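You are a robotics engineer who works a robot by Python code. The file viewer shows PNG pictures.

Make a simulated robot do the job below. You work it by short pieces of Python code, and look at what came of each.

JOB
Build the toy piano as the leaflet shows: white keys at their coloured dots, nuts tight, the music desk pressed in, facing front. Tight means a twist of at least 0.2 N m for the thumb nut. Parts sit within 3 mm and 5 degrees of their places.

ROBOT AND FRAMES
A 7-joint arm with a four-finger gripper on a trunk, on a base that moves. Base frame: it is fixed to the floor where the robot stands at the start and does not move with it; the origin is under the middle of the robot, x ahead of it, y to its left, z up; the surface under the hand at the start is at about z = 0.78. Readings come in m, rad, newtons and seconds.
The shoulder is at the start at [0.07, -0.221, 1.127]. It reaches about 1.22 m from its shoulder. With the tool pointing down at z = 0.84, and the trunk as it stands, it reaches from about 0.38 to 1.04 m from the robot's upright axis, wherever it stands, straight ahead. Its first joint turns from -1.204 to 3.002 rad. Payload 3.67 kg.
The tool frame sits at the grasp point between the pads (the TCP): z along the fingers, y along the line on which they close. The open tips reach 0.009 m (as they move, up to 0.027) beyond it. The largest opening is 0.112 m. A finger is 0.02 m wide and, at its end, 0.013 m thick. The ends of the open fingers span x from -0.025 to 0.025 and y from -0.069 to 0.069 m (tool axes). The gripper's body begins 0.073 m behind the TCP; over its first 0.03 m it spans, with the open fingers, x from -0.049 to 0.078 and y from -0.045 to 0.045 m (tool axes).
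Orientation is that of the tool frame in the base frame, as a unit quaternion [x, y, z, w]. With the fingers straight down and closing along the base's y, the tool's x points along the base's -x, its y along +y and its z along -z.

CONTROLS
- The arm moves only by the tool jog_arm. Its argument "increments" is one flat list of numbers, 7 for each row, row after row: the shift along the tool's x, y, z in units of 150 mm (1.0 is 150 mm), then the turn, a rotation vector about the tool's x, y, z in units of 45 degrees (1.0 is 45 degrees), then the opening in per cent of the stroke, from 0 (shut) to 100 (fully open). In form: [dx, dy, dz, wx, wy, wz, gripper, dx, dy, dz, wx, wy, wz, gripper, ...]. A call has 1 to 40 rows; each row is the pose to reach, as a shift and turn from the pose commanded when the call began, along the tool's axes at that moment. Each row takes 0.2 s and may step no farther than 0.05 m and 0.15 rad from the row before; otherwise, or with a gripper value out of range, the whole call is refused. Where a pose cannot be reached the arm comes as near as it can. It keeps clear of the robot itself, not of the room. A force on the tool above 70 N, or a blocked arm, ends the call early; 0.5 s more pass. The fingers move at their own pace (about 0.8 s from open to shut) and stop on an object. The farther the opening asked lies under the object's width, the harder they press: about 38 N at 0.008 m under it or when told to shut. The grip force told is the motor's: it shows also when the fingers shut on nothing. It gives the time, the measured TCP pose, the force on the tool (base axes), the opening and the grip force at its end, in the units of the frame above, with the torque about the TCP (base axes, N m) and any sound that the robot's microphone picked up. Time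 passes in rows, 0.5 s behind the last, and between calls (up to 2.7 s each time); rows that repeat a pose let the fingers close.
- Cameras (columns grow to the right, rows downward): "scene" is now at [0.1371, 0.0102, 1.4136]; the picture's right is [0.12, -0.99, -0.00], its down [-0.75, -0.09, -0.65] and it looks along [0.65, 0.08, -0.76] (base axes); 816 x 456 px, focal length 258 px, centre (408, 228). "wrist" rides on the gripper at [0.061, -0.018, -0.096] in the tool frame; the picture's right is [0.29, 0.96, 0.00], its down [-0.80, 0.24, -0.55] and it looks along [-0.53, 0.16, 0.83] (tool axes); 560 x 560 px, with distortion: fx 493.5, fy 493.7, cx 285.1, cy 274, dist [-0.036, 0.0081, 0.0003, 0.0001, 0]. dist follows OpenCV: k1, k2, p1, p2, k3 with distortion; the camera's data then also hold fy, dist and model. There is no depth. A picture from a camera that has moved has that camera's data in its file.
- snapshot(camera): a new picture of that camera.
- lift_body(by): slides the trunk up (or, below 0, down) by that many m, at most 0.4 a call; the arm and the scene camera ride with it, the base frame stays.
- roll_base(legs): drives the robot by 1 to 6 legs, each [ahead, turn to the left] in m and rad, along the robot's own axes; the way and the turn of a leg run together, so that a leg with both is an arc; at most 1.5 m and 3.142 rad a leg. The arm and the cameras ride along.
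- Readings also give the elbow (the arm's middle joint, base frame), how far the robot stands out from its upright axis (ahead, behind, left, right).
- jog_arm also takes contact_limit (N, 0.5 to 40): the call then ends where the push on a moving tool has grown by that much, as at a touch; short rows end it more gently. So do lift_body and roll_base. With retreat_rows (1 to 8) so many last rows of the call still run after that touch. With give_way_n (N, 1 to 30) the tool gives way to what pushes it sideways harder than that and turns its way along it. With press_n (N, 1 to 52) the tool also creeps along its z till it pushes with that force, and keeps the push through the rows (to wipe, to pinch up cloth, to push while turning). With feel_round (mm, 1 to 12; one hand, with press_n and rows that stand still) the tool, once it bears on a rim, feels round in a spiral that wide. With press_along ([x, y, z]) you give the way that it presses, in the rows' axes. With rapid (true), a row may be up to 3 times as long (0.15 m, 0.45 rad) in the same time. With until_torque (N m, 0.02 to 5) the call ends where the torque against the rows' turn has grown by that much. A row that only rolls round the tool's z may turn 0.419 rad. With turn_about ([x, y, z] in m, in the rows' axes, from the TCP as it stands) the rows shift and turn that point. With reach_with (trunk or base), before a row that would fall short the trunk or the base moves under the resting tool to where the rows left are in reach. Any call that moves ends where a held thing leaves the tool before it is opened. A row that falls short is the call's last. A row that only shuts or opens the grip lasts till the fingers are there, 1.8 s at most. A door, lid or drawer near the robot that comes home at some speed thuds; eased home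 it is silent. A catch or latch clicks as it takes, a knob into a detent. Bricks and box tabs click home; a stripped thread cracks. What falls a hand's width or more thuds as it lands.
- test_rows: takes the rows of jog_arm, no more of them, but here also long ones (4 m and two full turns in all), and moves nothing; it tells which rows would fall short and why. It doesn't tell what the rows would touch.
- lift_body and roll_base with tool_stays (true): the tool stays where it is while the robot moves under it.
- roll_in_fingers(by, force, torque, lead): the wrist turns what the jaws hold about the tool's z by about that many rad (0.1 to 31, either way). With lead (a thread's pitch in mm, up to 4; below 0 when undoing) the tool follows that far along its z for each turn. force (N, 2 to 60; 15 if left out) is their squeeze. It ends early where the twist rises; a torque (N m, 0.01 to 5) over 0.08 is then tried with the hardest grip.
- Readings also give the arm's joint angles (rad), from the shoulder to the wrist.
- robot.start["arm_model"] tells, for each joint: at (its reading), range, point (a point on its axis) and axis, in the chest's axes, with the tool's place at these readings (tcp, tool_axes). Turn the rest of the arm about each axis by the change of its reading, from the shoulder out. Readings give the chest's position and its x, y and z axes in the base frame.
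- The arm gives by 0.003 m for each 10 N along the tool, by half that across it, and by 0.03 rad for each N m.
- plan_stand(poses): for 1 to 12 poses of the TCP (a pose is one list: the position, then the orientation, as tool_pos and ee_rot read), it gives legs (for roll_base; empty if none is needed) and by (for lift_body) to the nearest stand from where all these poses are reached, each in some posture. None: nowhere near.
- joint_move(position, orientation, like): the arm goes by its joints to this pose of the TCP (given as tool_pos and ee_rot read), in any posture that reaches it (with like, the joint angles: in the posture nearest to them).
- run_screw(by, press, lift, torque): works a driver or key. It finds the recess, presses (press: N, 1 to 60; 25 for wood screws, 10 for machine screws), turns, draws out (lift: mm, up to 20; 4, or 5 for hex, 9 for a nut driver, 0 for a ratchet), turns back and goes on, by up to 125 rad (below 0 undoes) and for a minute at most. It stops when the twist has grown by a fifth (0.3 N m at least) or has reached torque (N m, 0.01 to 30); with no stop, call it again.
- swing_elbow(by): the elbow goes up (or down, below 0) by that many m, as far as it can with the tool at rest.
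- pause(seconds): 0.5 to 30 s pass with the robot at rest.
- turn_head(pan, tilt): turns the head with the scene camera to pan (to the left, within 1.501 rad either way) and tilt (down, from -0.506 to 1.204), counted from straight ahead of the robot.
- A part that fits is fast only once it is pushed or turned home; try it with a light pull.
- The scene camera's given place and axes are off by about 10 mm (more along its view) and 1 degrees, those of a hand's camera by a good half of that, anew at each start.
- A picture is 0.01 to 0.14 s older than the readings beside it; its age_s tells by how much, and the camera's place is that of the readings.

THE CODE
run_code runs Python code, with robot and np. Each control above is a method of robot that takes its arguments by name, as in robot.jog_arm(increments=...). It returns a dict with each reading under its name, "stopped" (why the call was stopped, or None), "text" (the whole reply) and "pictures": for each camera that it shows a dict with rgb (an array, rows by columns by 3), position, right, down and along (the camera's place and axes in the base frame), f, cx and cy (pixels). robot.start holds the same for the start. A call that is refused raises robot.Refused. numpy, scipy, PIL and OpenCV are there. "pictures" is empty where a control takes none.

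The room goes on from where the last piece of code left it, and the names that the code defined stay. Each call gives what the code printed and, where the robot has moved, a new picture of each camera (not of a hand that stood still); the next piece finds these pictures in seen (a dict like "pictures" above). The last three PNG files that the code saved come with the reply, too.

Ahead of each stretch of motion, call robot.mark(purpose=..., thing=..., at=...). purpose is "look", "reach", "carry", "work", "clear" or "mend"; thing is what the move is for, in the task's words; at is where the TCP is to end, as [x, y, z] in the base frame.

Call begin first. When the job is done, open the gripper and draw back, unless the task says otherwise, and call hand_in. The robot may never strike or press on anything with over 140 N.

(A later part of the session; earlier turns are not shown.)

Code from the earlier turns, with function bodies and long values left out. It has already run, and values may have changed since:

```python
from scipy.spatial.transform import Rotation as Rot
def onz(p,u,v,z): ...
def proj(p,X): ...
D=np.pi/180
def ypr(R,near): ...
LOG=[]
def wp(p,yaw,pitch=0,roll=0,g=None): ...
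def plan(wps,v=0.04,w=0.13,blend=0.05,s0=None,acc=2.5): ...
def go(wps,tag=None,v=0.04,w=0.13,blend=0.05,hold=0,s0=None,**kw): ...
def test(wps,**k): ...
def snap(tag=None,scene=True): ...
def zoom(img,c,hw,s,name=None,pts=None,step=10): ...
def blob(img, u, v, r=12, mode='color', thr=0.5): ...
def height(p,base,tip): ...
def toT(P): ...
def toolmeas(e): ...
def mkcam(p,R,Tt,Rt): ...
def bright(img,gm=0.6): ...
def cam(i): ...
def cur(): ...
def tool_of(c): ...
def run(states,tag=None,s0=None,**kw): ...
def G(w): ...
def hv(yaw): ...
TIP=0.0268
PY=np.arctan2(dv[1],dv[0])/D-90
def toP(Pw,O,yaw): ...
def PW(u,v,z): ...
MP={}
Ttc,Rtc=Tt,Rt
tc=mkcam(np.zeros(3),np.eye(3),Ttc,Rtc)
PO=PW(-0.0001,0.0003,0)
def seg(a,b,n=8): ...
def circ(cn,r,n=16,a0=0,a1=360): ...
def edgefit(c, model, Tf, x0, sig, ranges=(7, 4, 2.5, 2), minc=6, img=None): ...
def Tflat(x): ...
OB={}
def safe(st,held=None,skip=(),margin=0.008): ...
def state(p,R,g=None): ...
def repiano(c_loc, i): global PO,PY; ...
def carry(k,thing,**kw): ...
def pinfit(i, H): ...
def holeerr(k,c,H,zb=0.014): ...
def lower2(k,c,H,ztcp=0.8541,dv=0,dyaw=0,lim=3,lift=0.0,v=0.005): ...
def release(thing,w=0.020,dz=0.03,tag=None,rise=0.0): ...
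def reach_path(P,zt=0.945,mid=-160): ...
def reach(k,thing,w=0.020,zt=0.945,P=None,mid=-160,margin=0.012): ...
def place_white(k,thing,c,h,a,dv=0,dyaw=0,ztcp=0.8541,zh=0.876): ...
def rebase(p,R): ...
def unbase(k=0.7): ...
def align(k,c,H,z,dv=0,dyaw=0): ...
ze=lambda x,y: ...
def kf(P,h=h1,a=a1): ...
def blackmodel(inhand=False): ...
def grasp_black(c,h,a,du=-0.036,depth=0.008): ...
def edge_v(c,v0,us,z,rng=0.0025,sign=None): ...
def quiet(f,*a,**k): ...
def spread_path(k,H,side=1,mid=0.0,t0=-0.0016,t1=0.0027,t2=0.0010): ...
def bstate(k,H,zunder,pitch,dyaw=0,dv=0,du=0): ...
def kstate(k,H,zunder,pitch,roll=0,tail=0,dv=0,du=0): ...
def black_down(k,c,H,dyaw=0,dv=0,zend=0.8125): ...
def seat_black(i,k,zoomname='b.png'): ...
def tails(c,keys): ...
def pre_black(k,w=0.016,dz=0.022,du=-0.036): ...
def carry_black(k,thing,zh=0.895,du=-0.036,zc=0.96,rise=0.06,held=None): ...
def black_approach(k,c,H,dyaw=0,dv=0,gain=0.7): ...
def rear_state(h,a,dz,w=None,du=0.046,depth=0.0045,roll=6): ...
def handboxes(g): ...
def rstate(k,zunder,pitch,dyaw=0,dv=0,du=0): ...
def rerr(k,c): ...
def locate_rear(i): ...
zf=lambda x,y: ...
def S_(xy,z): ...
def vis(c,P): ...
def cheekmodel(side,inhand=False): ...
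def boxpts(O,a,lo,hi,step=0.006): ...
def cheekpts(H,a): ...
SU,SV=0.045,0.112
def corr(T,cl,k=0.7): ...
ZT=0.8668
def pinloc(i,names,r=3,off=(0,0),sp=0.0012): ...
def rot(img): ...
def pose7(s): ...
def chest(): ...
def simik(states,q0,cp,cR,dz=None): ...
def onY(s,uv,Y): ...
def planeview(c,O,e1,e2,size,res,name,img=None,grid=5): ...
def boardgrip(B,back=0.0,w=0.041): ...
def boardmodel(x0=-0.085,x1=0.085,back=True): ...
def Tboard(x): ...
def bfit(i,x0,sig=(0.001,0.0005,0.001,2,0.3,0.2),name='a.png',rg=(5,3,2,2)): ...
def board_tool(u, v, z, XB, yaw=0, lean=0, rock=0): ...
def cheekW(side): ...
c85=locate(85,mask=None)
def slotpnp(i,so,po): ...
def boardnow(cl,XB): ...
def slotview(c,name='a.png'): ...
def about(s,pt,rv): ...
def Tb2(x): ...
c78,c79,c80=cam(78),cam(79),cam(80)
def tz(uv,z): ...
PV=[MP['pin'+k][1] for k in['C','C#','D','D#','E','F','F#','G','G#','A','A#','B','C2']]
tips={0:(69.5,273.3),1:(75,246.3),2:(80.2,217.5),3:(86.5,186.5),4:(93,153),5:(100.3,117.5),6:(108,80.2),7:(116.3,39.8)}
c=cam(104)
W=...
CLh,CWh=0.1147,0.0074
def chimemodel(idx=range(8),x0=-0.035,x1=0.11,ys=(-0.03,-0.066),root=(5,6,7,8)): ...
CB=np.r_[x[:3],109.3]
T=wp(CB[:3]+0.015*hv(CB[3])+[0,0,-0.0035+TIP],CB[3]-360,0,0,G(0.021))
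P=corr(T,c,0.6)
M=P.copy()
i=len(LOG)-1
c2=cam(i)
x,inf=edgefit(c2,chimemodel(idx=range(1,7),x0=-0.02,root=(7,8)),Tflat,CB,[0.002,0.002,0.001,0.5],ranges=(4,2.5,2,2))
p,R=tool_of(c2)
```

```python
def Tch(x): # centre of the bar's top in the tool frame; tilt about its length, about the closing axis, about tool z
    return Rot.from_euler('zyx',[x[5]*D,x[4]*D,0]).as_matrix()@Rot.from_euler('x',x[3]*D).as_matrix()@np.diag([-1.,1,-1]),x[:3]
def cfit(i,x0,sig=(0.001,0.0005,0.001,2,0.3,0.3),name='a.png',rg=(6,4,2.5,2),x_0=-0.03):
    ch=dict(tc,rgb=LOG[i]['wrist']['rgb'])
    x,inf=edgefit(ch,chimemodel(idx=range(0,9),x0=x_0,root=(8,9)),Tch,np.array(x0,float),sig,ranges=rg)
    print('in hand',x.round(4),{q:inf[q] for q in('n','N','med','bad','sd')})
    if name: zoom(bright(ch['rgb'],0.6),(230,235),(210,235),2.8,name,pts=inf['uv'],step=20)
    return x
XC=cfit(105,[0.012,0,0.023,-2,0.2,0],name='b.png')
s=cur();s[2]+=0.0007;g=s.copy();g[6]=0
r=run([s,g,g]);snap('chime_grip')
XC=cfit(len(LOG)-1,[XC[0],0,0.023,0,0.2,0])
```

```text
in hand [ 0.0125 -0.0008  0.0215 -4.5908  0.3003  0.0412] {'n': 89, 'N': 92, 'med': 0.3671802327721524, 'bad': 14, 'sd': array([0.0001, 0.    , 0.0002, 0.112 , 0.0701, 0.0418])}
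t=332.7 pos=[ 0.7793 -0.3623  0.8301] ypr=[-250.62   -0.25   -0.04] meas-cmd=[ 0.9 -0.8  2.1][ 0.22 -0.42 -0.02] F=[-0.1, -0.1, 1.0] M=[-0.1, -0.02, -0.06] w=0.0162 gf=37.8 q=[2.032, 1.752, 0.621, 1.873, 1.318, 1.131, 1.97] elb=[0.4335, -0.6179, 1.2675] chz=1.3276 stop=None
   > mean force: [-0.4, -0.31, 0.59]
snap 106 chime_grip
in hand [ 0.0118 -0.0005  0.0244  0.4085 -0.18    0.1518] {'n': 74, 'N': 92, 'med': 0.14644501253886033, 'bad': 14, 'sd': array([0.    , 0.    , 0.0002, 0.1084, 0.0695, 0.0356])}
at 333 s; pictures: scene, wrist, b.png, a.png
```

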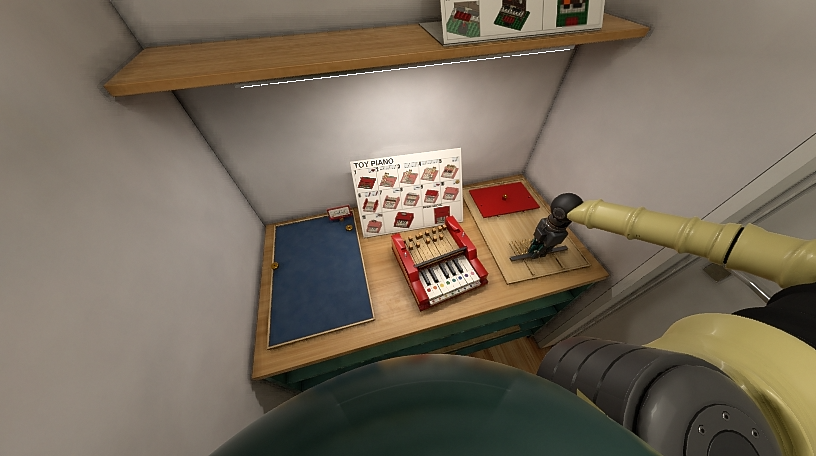

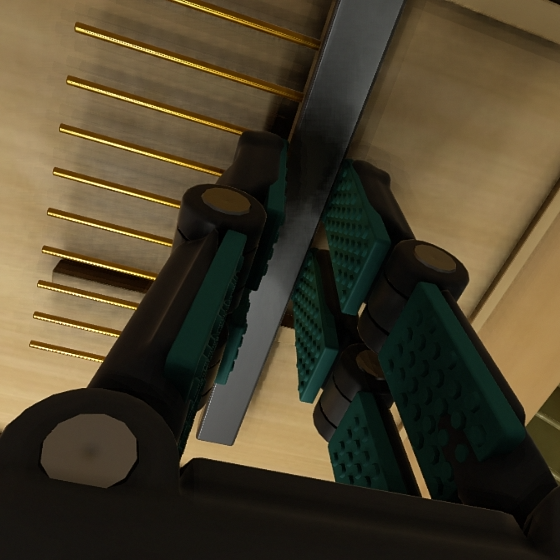

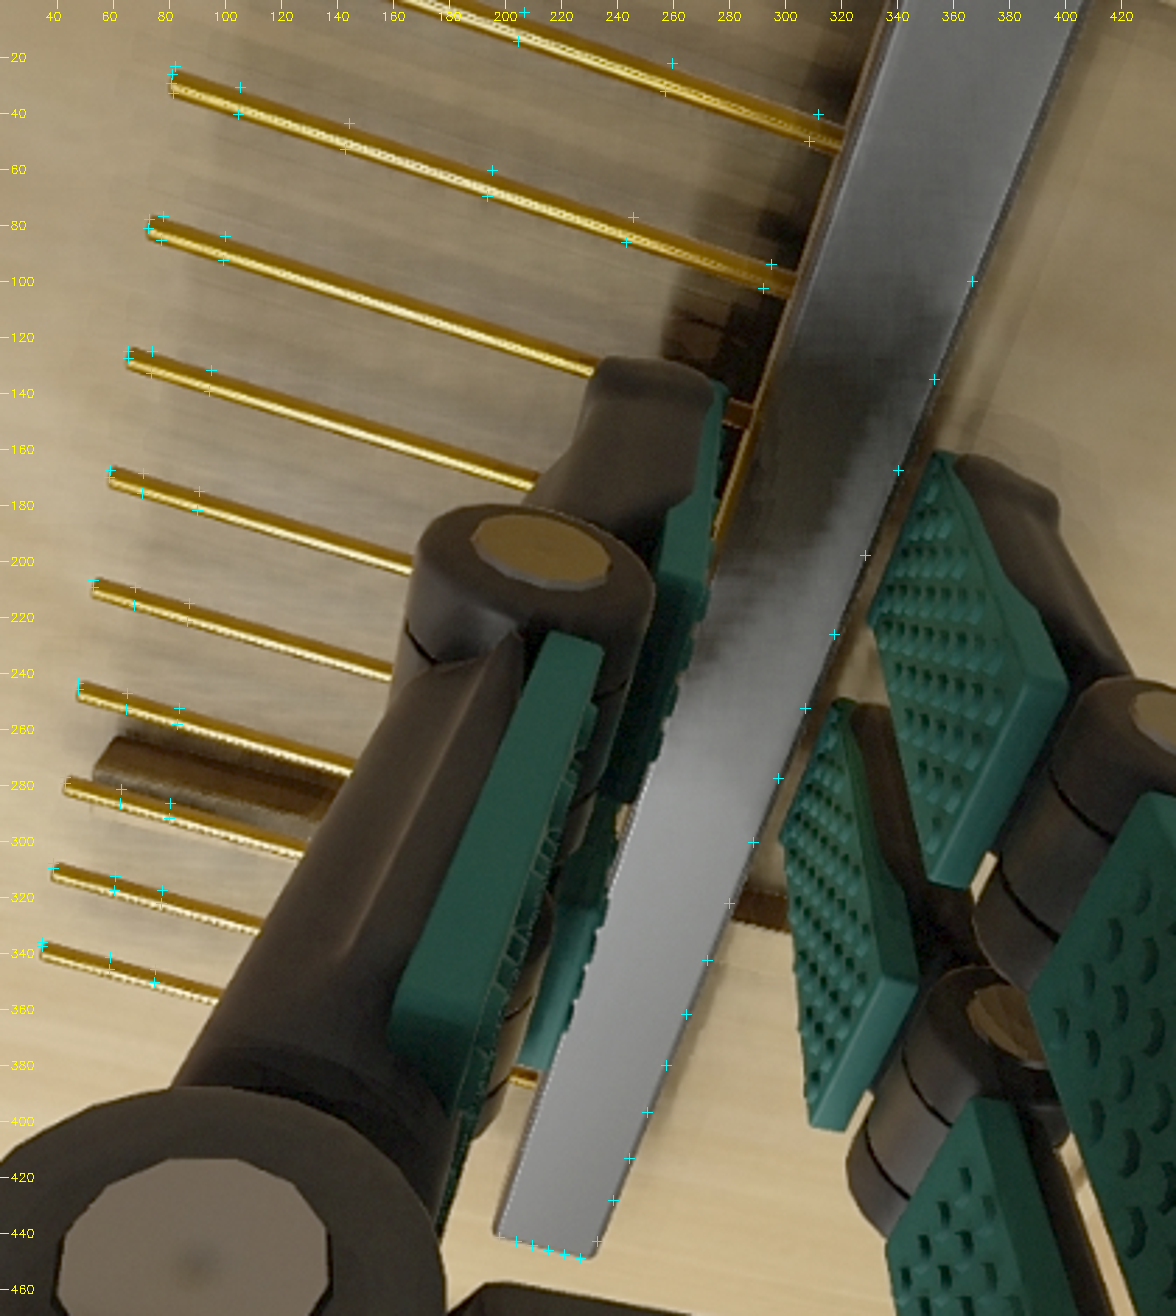

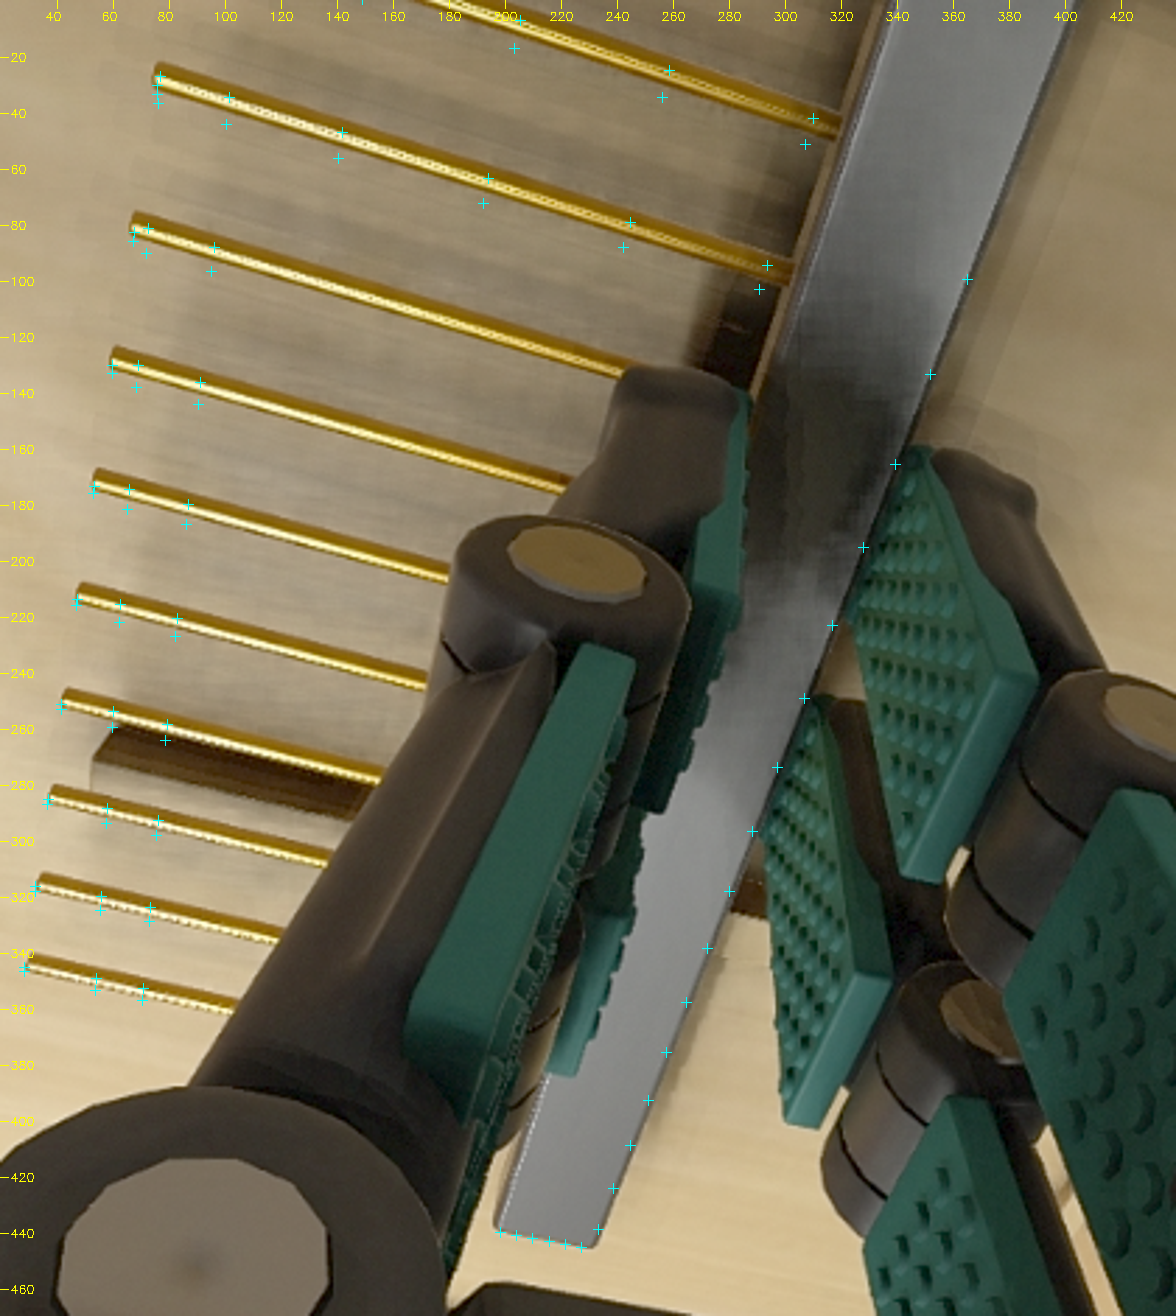

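```python
def cfit(i,x0,sig=(0.001,0.0005,0.001,2,0.3,0.3),name='a.png',rg=(3.5,2.5,2,2),x_0=-0.03,mod=None):
    I=LOG[i]['wrist']['rgb'].astype(float);J=np.clip(I[...,2]-0.0*I[...,0],0,255)
    Y=np.clip(255*(1-J/(I[...,0]+8)),0,255)
    ch=dict(tc,rgb=np.dstack([J,J*0,Y*0.6]))
    x,inf=edgefit(ch,mod or chimemodel(idx=range(0,9),x0=x_0,root=(8,9)),Tch,np.array(x0,float),sig,ranges=rg)
    print('in hand',x.round(4),{q:inf[q] for q in('n','N','med','bad','sd')})
    if name: zoom(bright(LOG[i]['wrist']['rgb'],0.6),(230,235),(210,235),2.8,name,pts=inf['uv'],step=20)
    return x
XC=cfit(106,[0.0127,-0.0005,0.0232,0,0.2,0.1],name=None)
robot.mark(purpose="carry",thing="chime bar",at=list(PW(0.0728,0.0127,ZT+0.0235)))
s=cur();s[2]+=0.02
r=go([s],v=0.012);snap('chime_lift')
XC=cfit(len(LOG)-1,XC)
```

```text
in hand [ 0.0131 -0.001   0.0225 -1.3054  0.3151  0.0221] {'n': 83, 'N': 92, 'med': 0.29431115618886494, 'bad': 5, 'sd': array([0.    , 0.    , 0.0001, 0.1096, 0.0626, 0.0372])}
t=334.6 pos=[ 0.779  -0.3617  0.8511] ypr=[-250.62   -0.09   -0.07] meas-cmd=[ 0.6 -0.2  3.1][ 0.22 -0.26 -0.04] F=[0.5, 0.9, -3.6] M=[0.03, 0.03, 0.01] w=0.0162 gf=38.1 q=[2.037, 1.785, 0.682, 1.927, 1.295, 1.21, 1.991] elb=[0.4217, -0.6224, 1.2631] chz=1.3277 stop=None
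snap 107 chime_lift
in hand [ 0.0131 -0.001   0.0224 -1.5938  0.3288 -0.0257] {'n': 88, 'N': 92, 'med': 0.21875250178524097, 'bad': 12, 'sd': array([0.    , 0.    , 0.0002, 0.1164, 0.0675, 0.0318])}
at 335 s; pictures: scene, wrist, a.png
```

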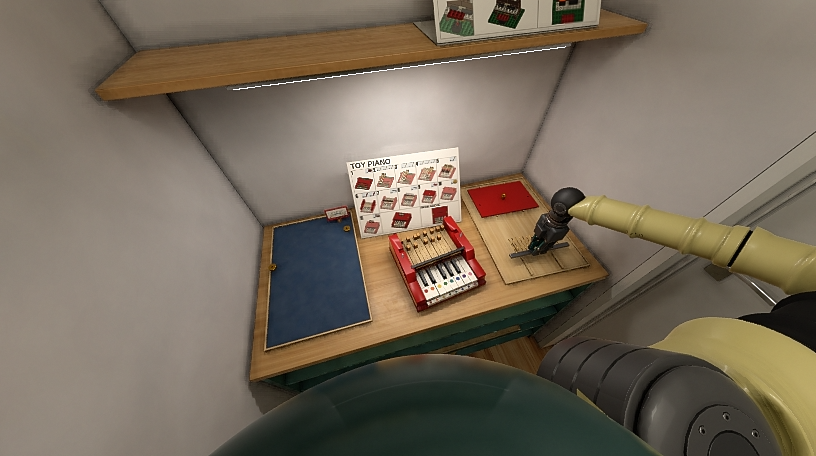

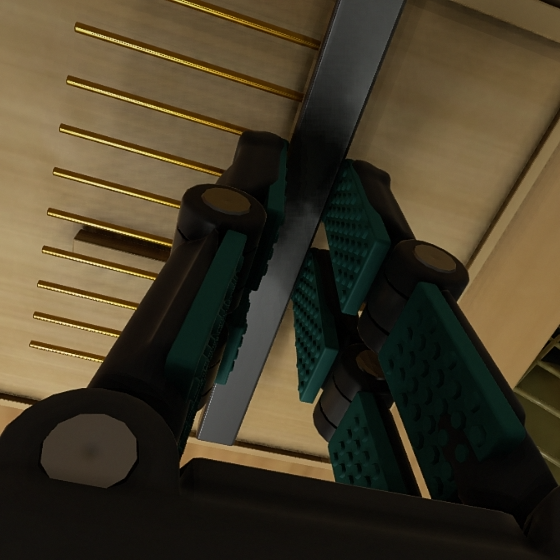

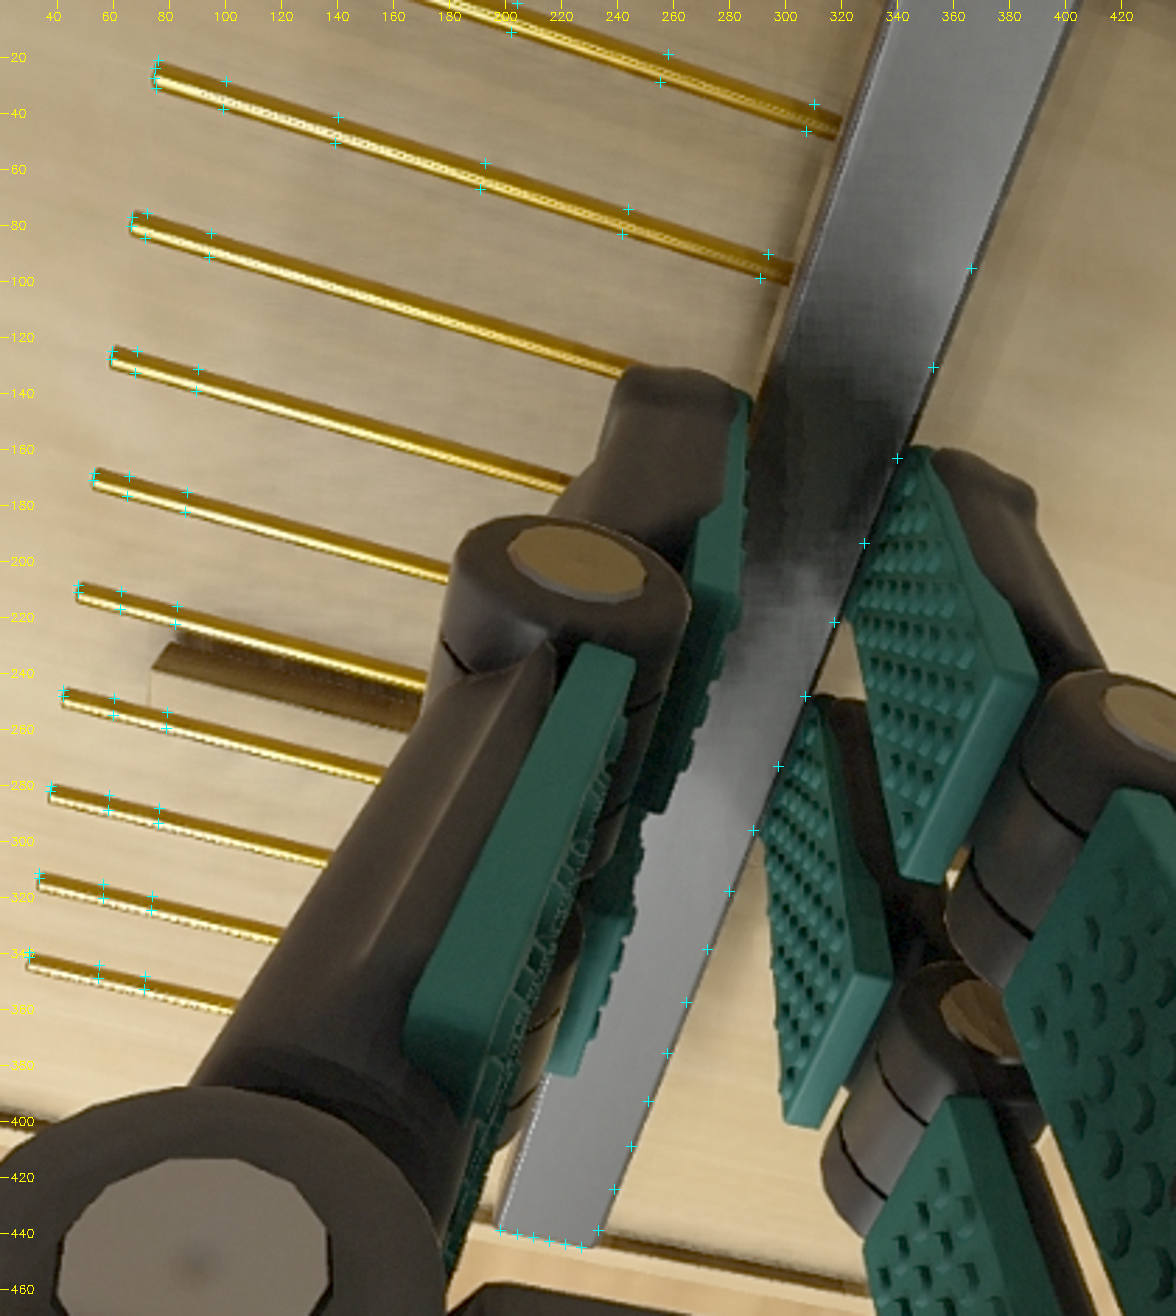

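```python
planeview(dict(tc,rgb=LOG[107]['wrist']['rgb']),(0.025,0,0.005),(0,0,1),(0,1,0),(0.07,0.08),0.0001,'b.png',img=bright(LOG[107]['wrist']['rgb'],0.6))
del OB['chime']
XC=np.array([0.0130,-0.0007,0.0229,-1.0,0.3,0.0])
def chime_tool(u,v,z,XC,yaw=0,lean=0,rock=0):
    Rw=Rot.from_euler('z',(PY+yaw)*D).as_matrix()@Rot.from_euler('yx',[lean*D,rock*D]).as_matrix()@np.array([[0,-1,0],[1,0,0],[0,0,1.]])
    Rb,tb=Tch(XC);R=Rw@Rb.T
    return state(PW(u,v,z)-R@tb,R)
PKU=0.0728
Hh=chime_tool(PKU,0,ZT+0.010+0.012,XC);print(toP(Hh[:3],PO,PY),Hh[3:6]/D)
HB=[((XC[0]-0.116,-0.009,0.022),(XC[0]+0.116,0.008,0.034)),((XC[0]-0.09,-0.077,0.026),(XC[0]+0.085,0,0.032))]
s=cur();A=s.copy();A[2]=0.95;B=Hh.copy();B[2]=0.95
wps=[A,B,Hh];st=plan(wps,v=0.035,blend=[0.05,0.035]);safe(st,HB);t=test(wps,v=0.035,blend=[0.05,0.035]);assert 'every row' in t['text']
r=run(st);snap('chime_hov');i=len(LOG)-1
c=cam(i)
zoom(bright(c['rgb'],0.7),(280,280),280,2.4,'a.png',pts=proj(c,[m[0] for m in cheekW(1)]+[PW(*x) for n,x in MP.items() if n[:3]=='pin']),step=20);
```

```text
[0.0717 0.0129 0.9118] [-240.7866    0.3      -1.    ]
clearance {'studs': 0.017, 'hammers': 0.032, 'leaflet': 0.081, 'cheekLp': 0.011, 'cheekRp': 0.01, 'board': 0.049}
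17 every row is in reach
t=339.1 pos=[0.7444 0.0374 0.9107] ypr=[-240.51    0.26   -0.91] meas-cmd=[ 1.1 -3.  -1.1][ 0.28 -0.04  0.09] F=[0.2, -0.5, -2.4] M=[0.02, 0.04, 0.0] w=0.0162 gf=37.8 q=[1.864, 1.009, 0.778, 2.054, 1.435, 1.009, 2.604] elb=[0.69, -0.3659, 1.3871] chz=1.3276 stop=None
snap 108 chime_hov
at 339 s; pictures: scene, wrist, b.png, a.png
```

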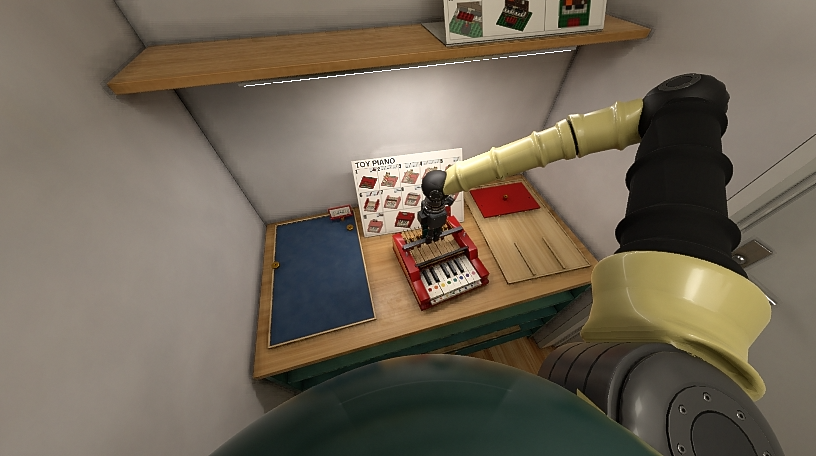

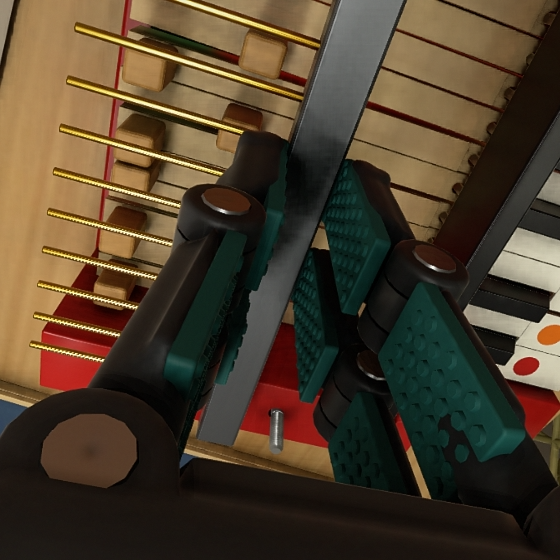

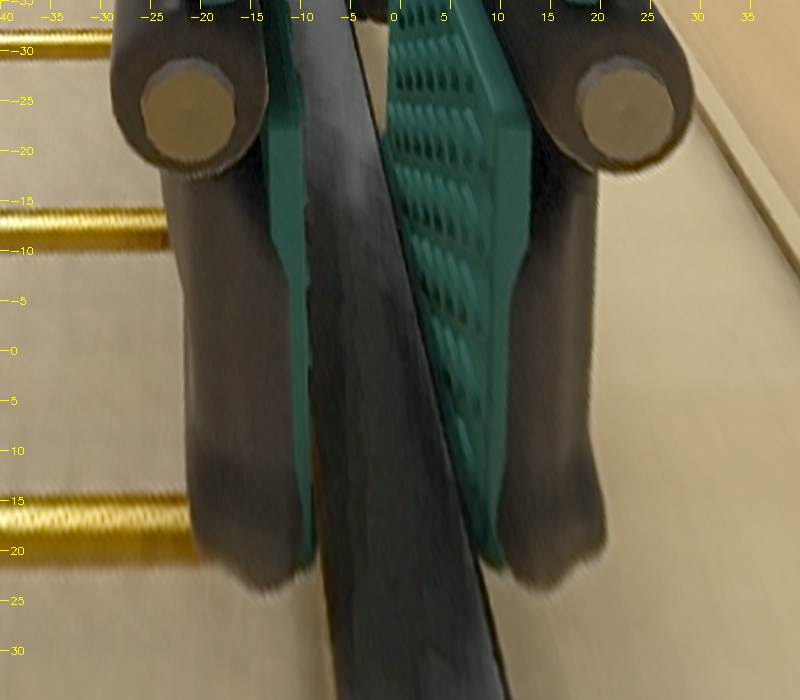

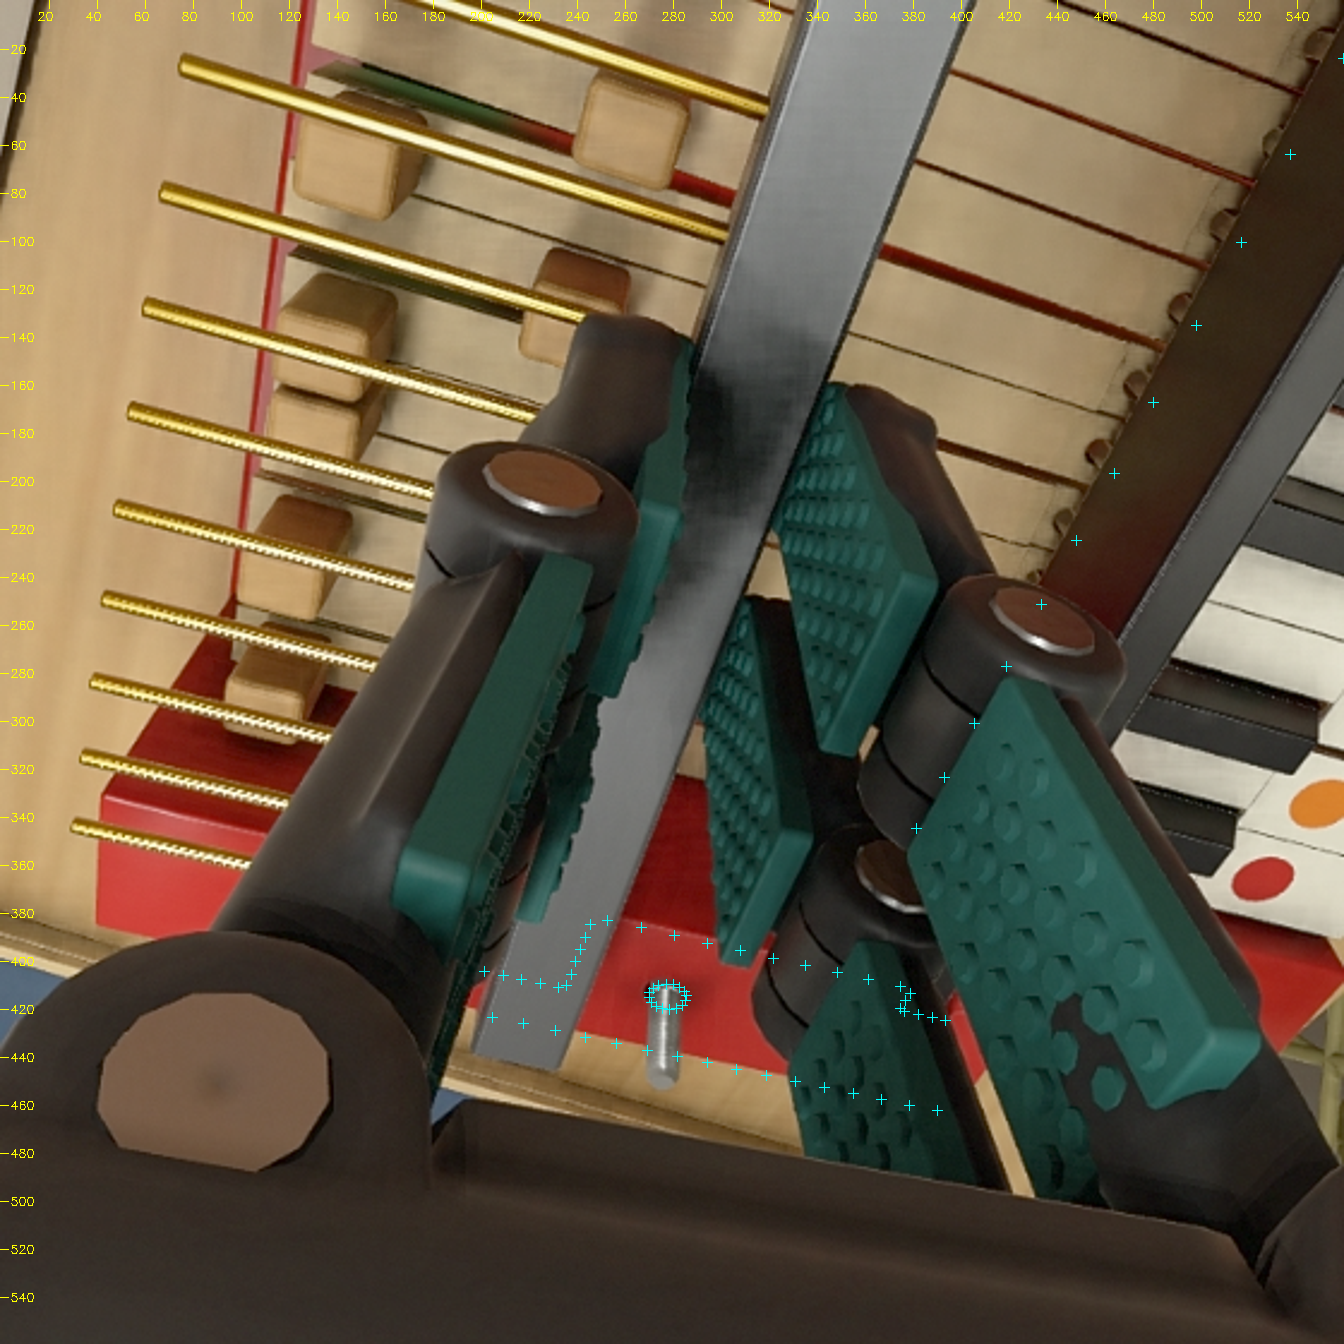

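```python
for nm,uv in[('red',(277.5,330.5)),('orange',(313.5,338.5))]:
    b,_=blob(c85['rgb'],*uv,15);print(nm,toP(onz(c85,*b,0.8265),PO,PY))
DOT={'C':toP(onz(c85,*blob(c85['rgb'],277.5,330.5,15)[0],0.8265),PO,PY),'D':toP(onz(c85,*blob(c85['rgb'],313.5,338.5,15)[0],0.8265),PO,PY)}
tipuv=blob(c85['rgb'],296.5,153.5,8)[0];print('stud tip',toP(height(c85,PW(SU,SV,0),tipuv),PO,PY))
def pianofit(i,model,sp=0.002,sr=0.15,rg=(6,4,2.5,2),name='a.png',img=None,x0=None):
    # model in the piano frame (z absolute); returns the corrected camera
    c=cam(i);p0,R0=toolmeas(LOG[i]);RP=Rot.from_euler('z',PY*D).as_matrix()
    def Tf(x):
        Q=Rot.from_rotvec(x[3:]*D).as_matrix().T
        return Q@RP,Q@(PO-p0-x[:3])+p0
    x,inf=edgefit(c,model,Tf,np.zeros(6) if x0 is None else x0,[sp]*3+[sr]*3,ranges=rg,img=img)
    print('fit',np.round(x[:3]*1000,2),np.round(x[3:],2),{q:inf[q] for q in('n','N','med','bad')},'sd',np.round(inf['sd'][:3]*1000,2))
    cl=mkcam(p0+x[:3],Rot.from_rotvec(x[3:]*D).as_matrix()@R0,Ttc,Rtc);cl['rgb']=c['rgb']
    if name: zoom(bright(c['rgb'],0.7),(280,280),280,2.4,name,pts=inf['uv'],step=20)
    return cl
def studsil(c,v,z0,z1,n=4,r=0.0029):
    cp_=toP(c['position'],PO,PY);d=np.array([SU-cp_[0],v-cp_[1],0]);d/=np.linalg.norm(d);nr=np.array([-d[1],d[0],0])
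    return sum([seg(np.array([SU,v,z0])+s*r*nr,np.array([SU,v,z1])+s*r*nr,n) for s in(1,-1)],[])
def mLeft(c):
    return seg((0.030,0.0955,ZT),(0.058,0.0955,ZT),8)+seg((0.118,0.0955,ZT),(0.143,0.0955,ZT),6)+seg((0.025,0.1278,ZT),(0.056,0.1278,ZT),8)+seg((0.130,0.1278,ZT),(0.143,0.1278,ZT),4)+studsil(c,SV,0.871,0.884,5)+circ(DOT['C'],0.0061,12)
zoom(bright(c['rgb'],0.7),(277,425),(30,35),12,'b.png',step=10,pts=proj(c,[PW(SU,SV,ZT),PW(SU,SV,0.887)]))
cl=pianofit(108,mLeft(c))
def chimenow(cl,XC):
    p,R=tool_of(cl);Rb,tb=Tch(XC);out={}
    for nm,q in{'L':(CLh,0,-0.01),'R':(-CLh,0,-0.01),'tineC':(0.087,-0.075,-0.005)}.items(): out[nm]=toP(p+R@(tb+Rb@q),PO,PY)
    print({k:np.round(v*1000,1).tolist() for k,v in out.items()},np.round(ypr(R,cur()[3])/D,2));return out
chimenow(cl,XC);chimenow(c,XC);
```

```text
red [-0.0815  0.0822  0.8265]
orange [-0.0814  0.0595  0.8265]
stud tip [0.0448 0.1124 0.8855]
fit [-1.22  0.73  0.18] [-0.1  -0.06  0.09] {'n': 45, 'N': 48, 'med': 0.1587923998078421, 'bad': 6} sd [0.22 0.37 0.48]
{'L': [70.7, 113.8, 877.5], 'R': [72.2, -115.6, 878.4], 'tineC': [145.9, 86.6, 882.5]} [-240.43    0.06   -0.92]
{'L': [71.6, 112.6, 877.5], 'R': [72.7, -116.8, 878.0], 'tineC': [146.7, 85.3, 882.5]} [-240.51    0.18   -0.92]
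at 339 s; pictures: b.png, a.png
```

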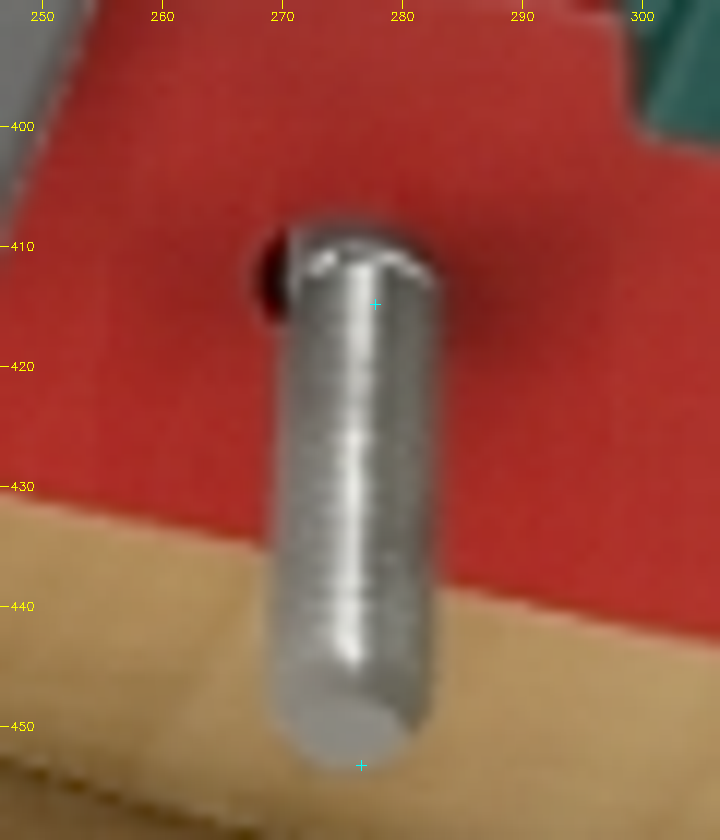

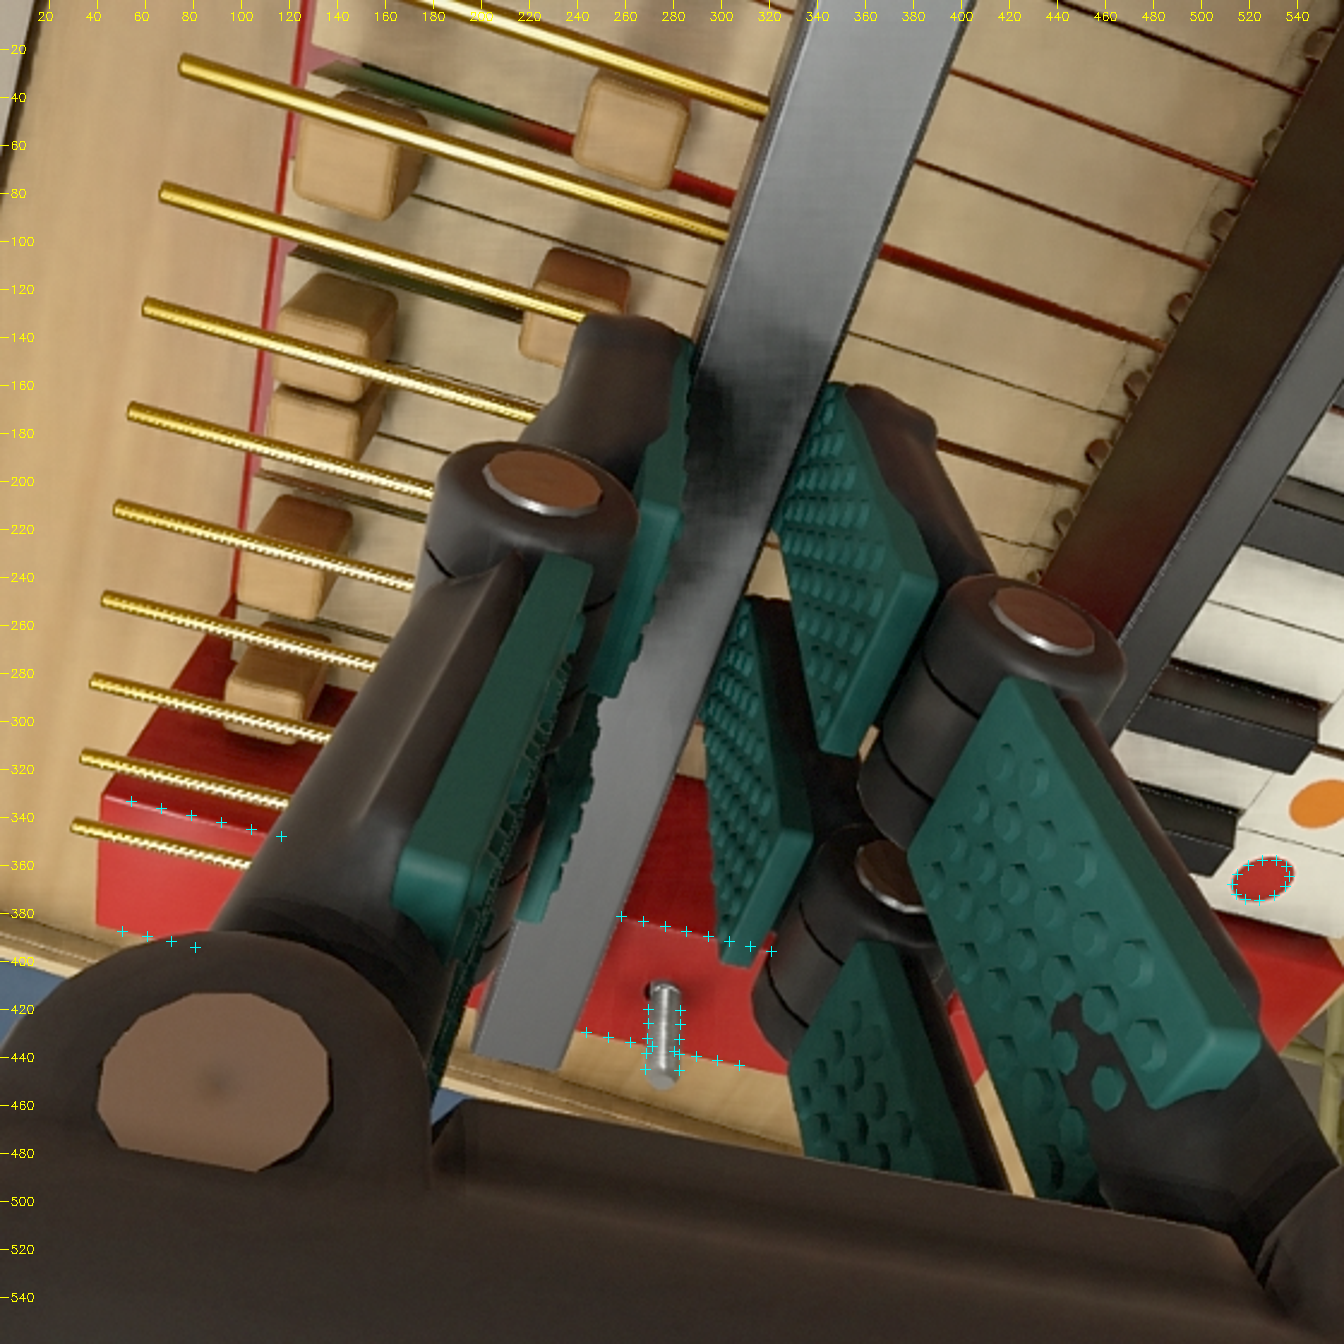

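```python
T=chime_tool(PKU,-0.0001,ZT+0.010+0.003,XC,rock=-0.15)
P=corr(T,cl,0.8)
r=go([P],v=0.005,w=0.05);snap('chime_al');i=len(LOG)-1
c=cam(i);cl=pianofit(i,mLeft(c)[:-12]+circ(DOT['C'],0.0061,8,90,270),x0=np.array([-0.001,0.0007,0,0,0,0]));chimenow(cl,XC);
```

```text
delta [ 0.8  1.3 -8.1] [-0.29  0.07 -0.06]
t=340.8 pos=[0.7442 0.0415 0.9036] ypr=[-240.51    0.16   -0.96] meas-cmd=[ 0.  -0.2 -0. ][ 0.56 -0.2   0.1 ] F=[0.4, 0.4, -3.0] M=[0.03, 0.05, 0.04] w=0.0162 gf=38.0 q=[1.85, 0.997, 0.777, 2.046, 1.428, 0.997, 2.611] elb=[0.6939, -0.3625, 1.3847] chz=1.3276 stop=None
snap 109 chime_al
fit [-1.28  0.49 -1.03] [ 0.07 -0.04  0.04] {'n': 40, 'N': 44, 'med': 0.12336979756379213, 'bad': 1} sd [0.2  0.35 0.42]
{'L': [72.1, 117.0, 869.0], 'R': [73.5, -112.4, 869.6], 'tineC': [147.3, 89.8, 874.1]} [-240.45    0.15   -1.03]
at 341 s; pictures: scene, wrist, a.png
```

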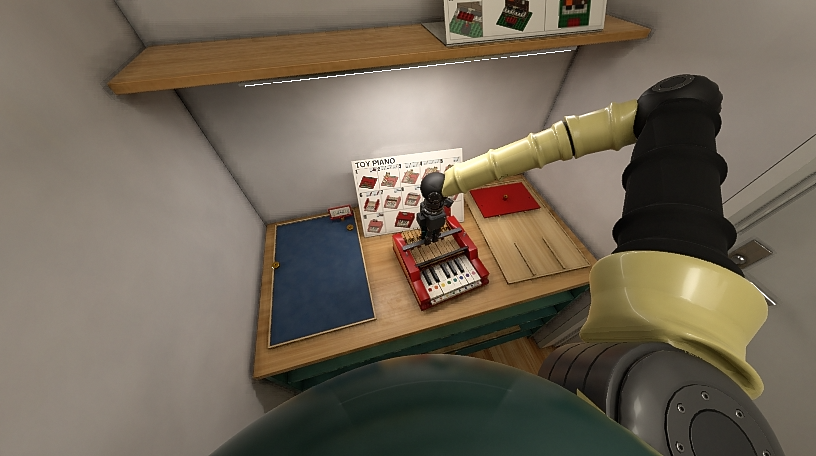

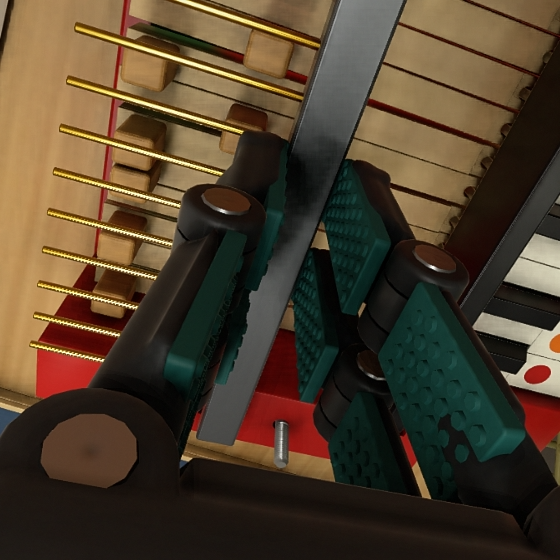

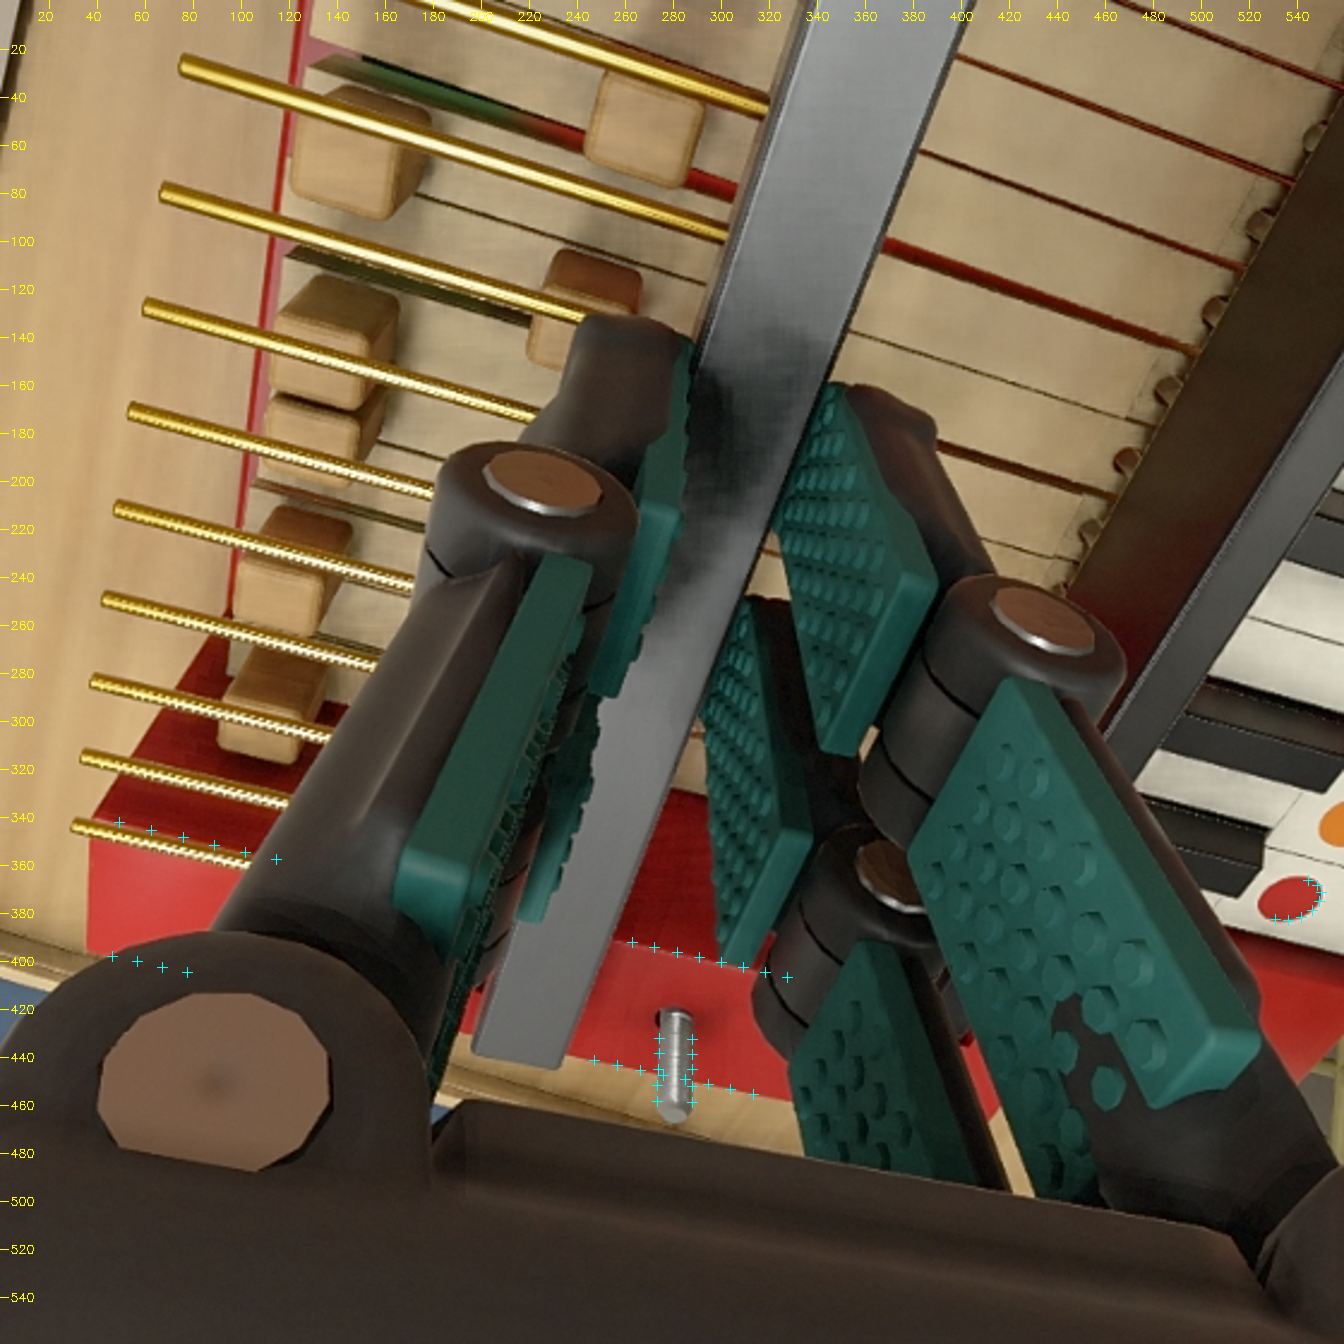

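```python
P=cur();P[:3]+=-0.0019*hv(PY+90);P[3]-=0.15*D;P[2]-=0.0003
r=run([(cur()+P)/2,P,P]);snap('chime_al2');i=len(LOG)-1
c=cam(i);cl=pianofit(i,mLeft(c)[:-12]+circ(DOT['C'],0.0061,8,90,270),x0=np.array([-0.001,0.0007,-0.0005,0,0,0]),name=None);o=chimenow(cl,XC);chimenow(c,XC);
```

```text
t=341.5 pos=[0.7432 0.0393 0.9036] ypr=[-240.92    0.23   -1.06] meas-cmd=[-1.9 -0.8  0.3][ 0.3  -0.14  0.  ] F=[0.1, 0.6, -2.6] M=[0.05, 0.03, 0.02] w=0.0162 gf=38.0 q=[1.852, 1.002, 0.775, 2.046, 1.428, 0.997, 2.613] elb=[0.6931, -0.3644, 1.3871] chz=1.3276 stop=None
snap 110 chime_al2
fit [-1.39  0.28 -1.29] [-0.08 -0.03  0.13] {'n': 37, 'N': 44, 'med': 0.09829509390014615, 'bad': 1} sd [0.19 0.41 0.45]
{'L': [71.8, 115.0, 868.9], 'R': [72.0, -114.4, 869.6], 'tineC': [146.8, 87.4, 874.0]} [-240.72    0.11   -0.99]
{'L': [73.1, 114.1, 870.3], 'R': [72.8, -115.3, 870.7], 'tineC': [148.0, 86.3, 875.4]} [-240.85    0.2    -1.01]
at 342 s; pictures: scene, wrist
```

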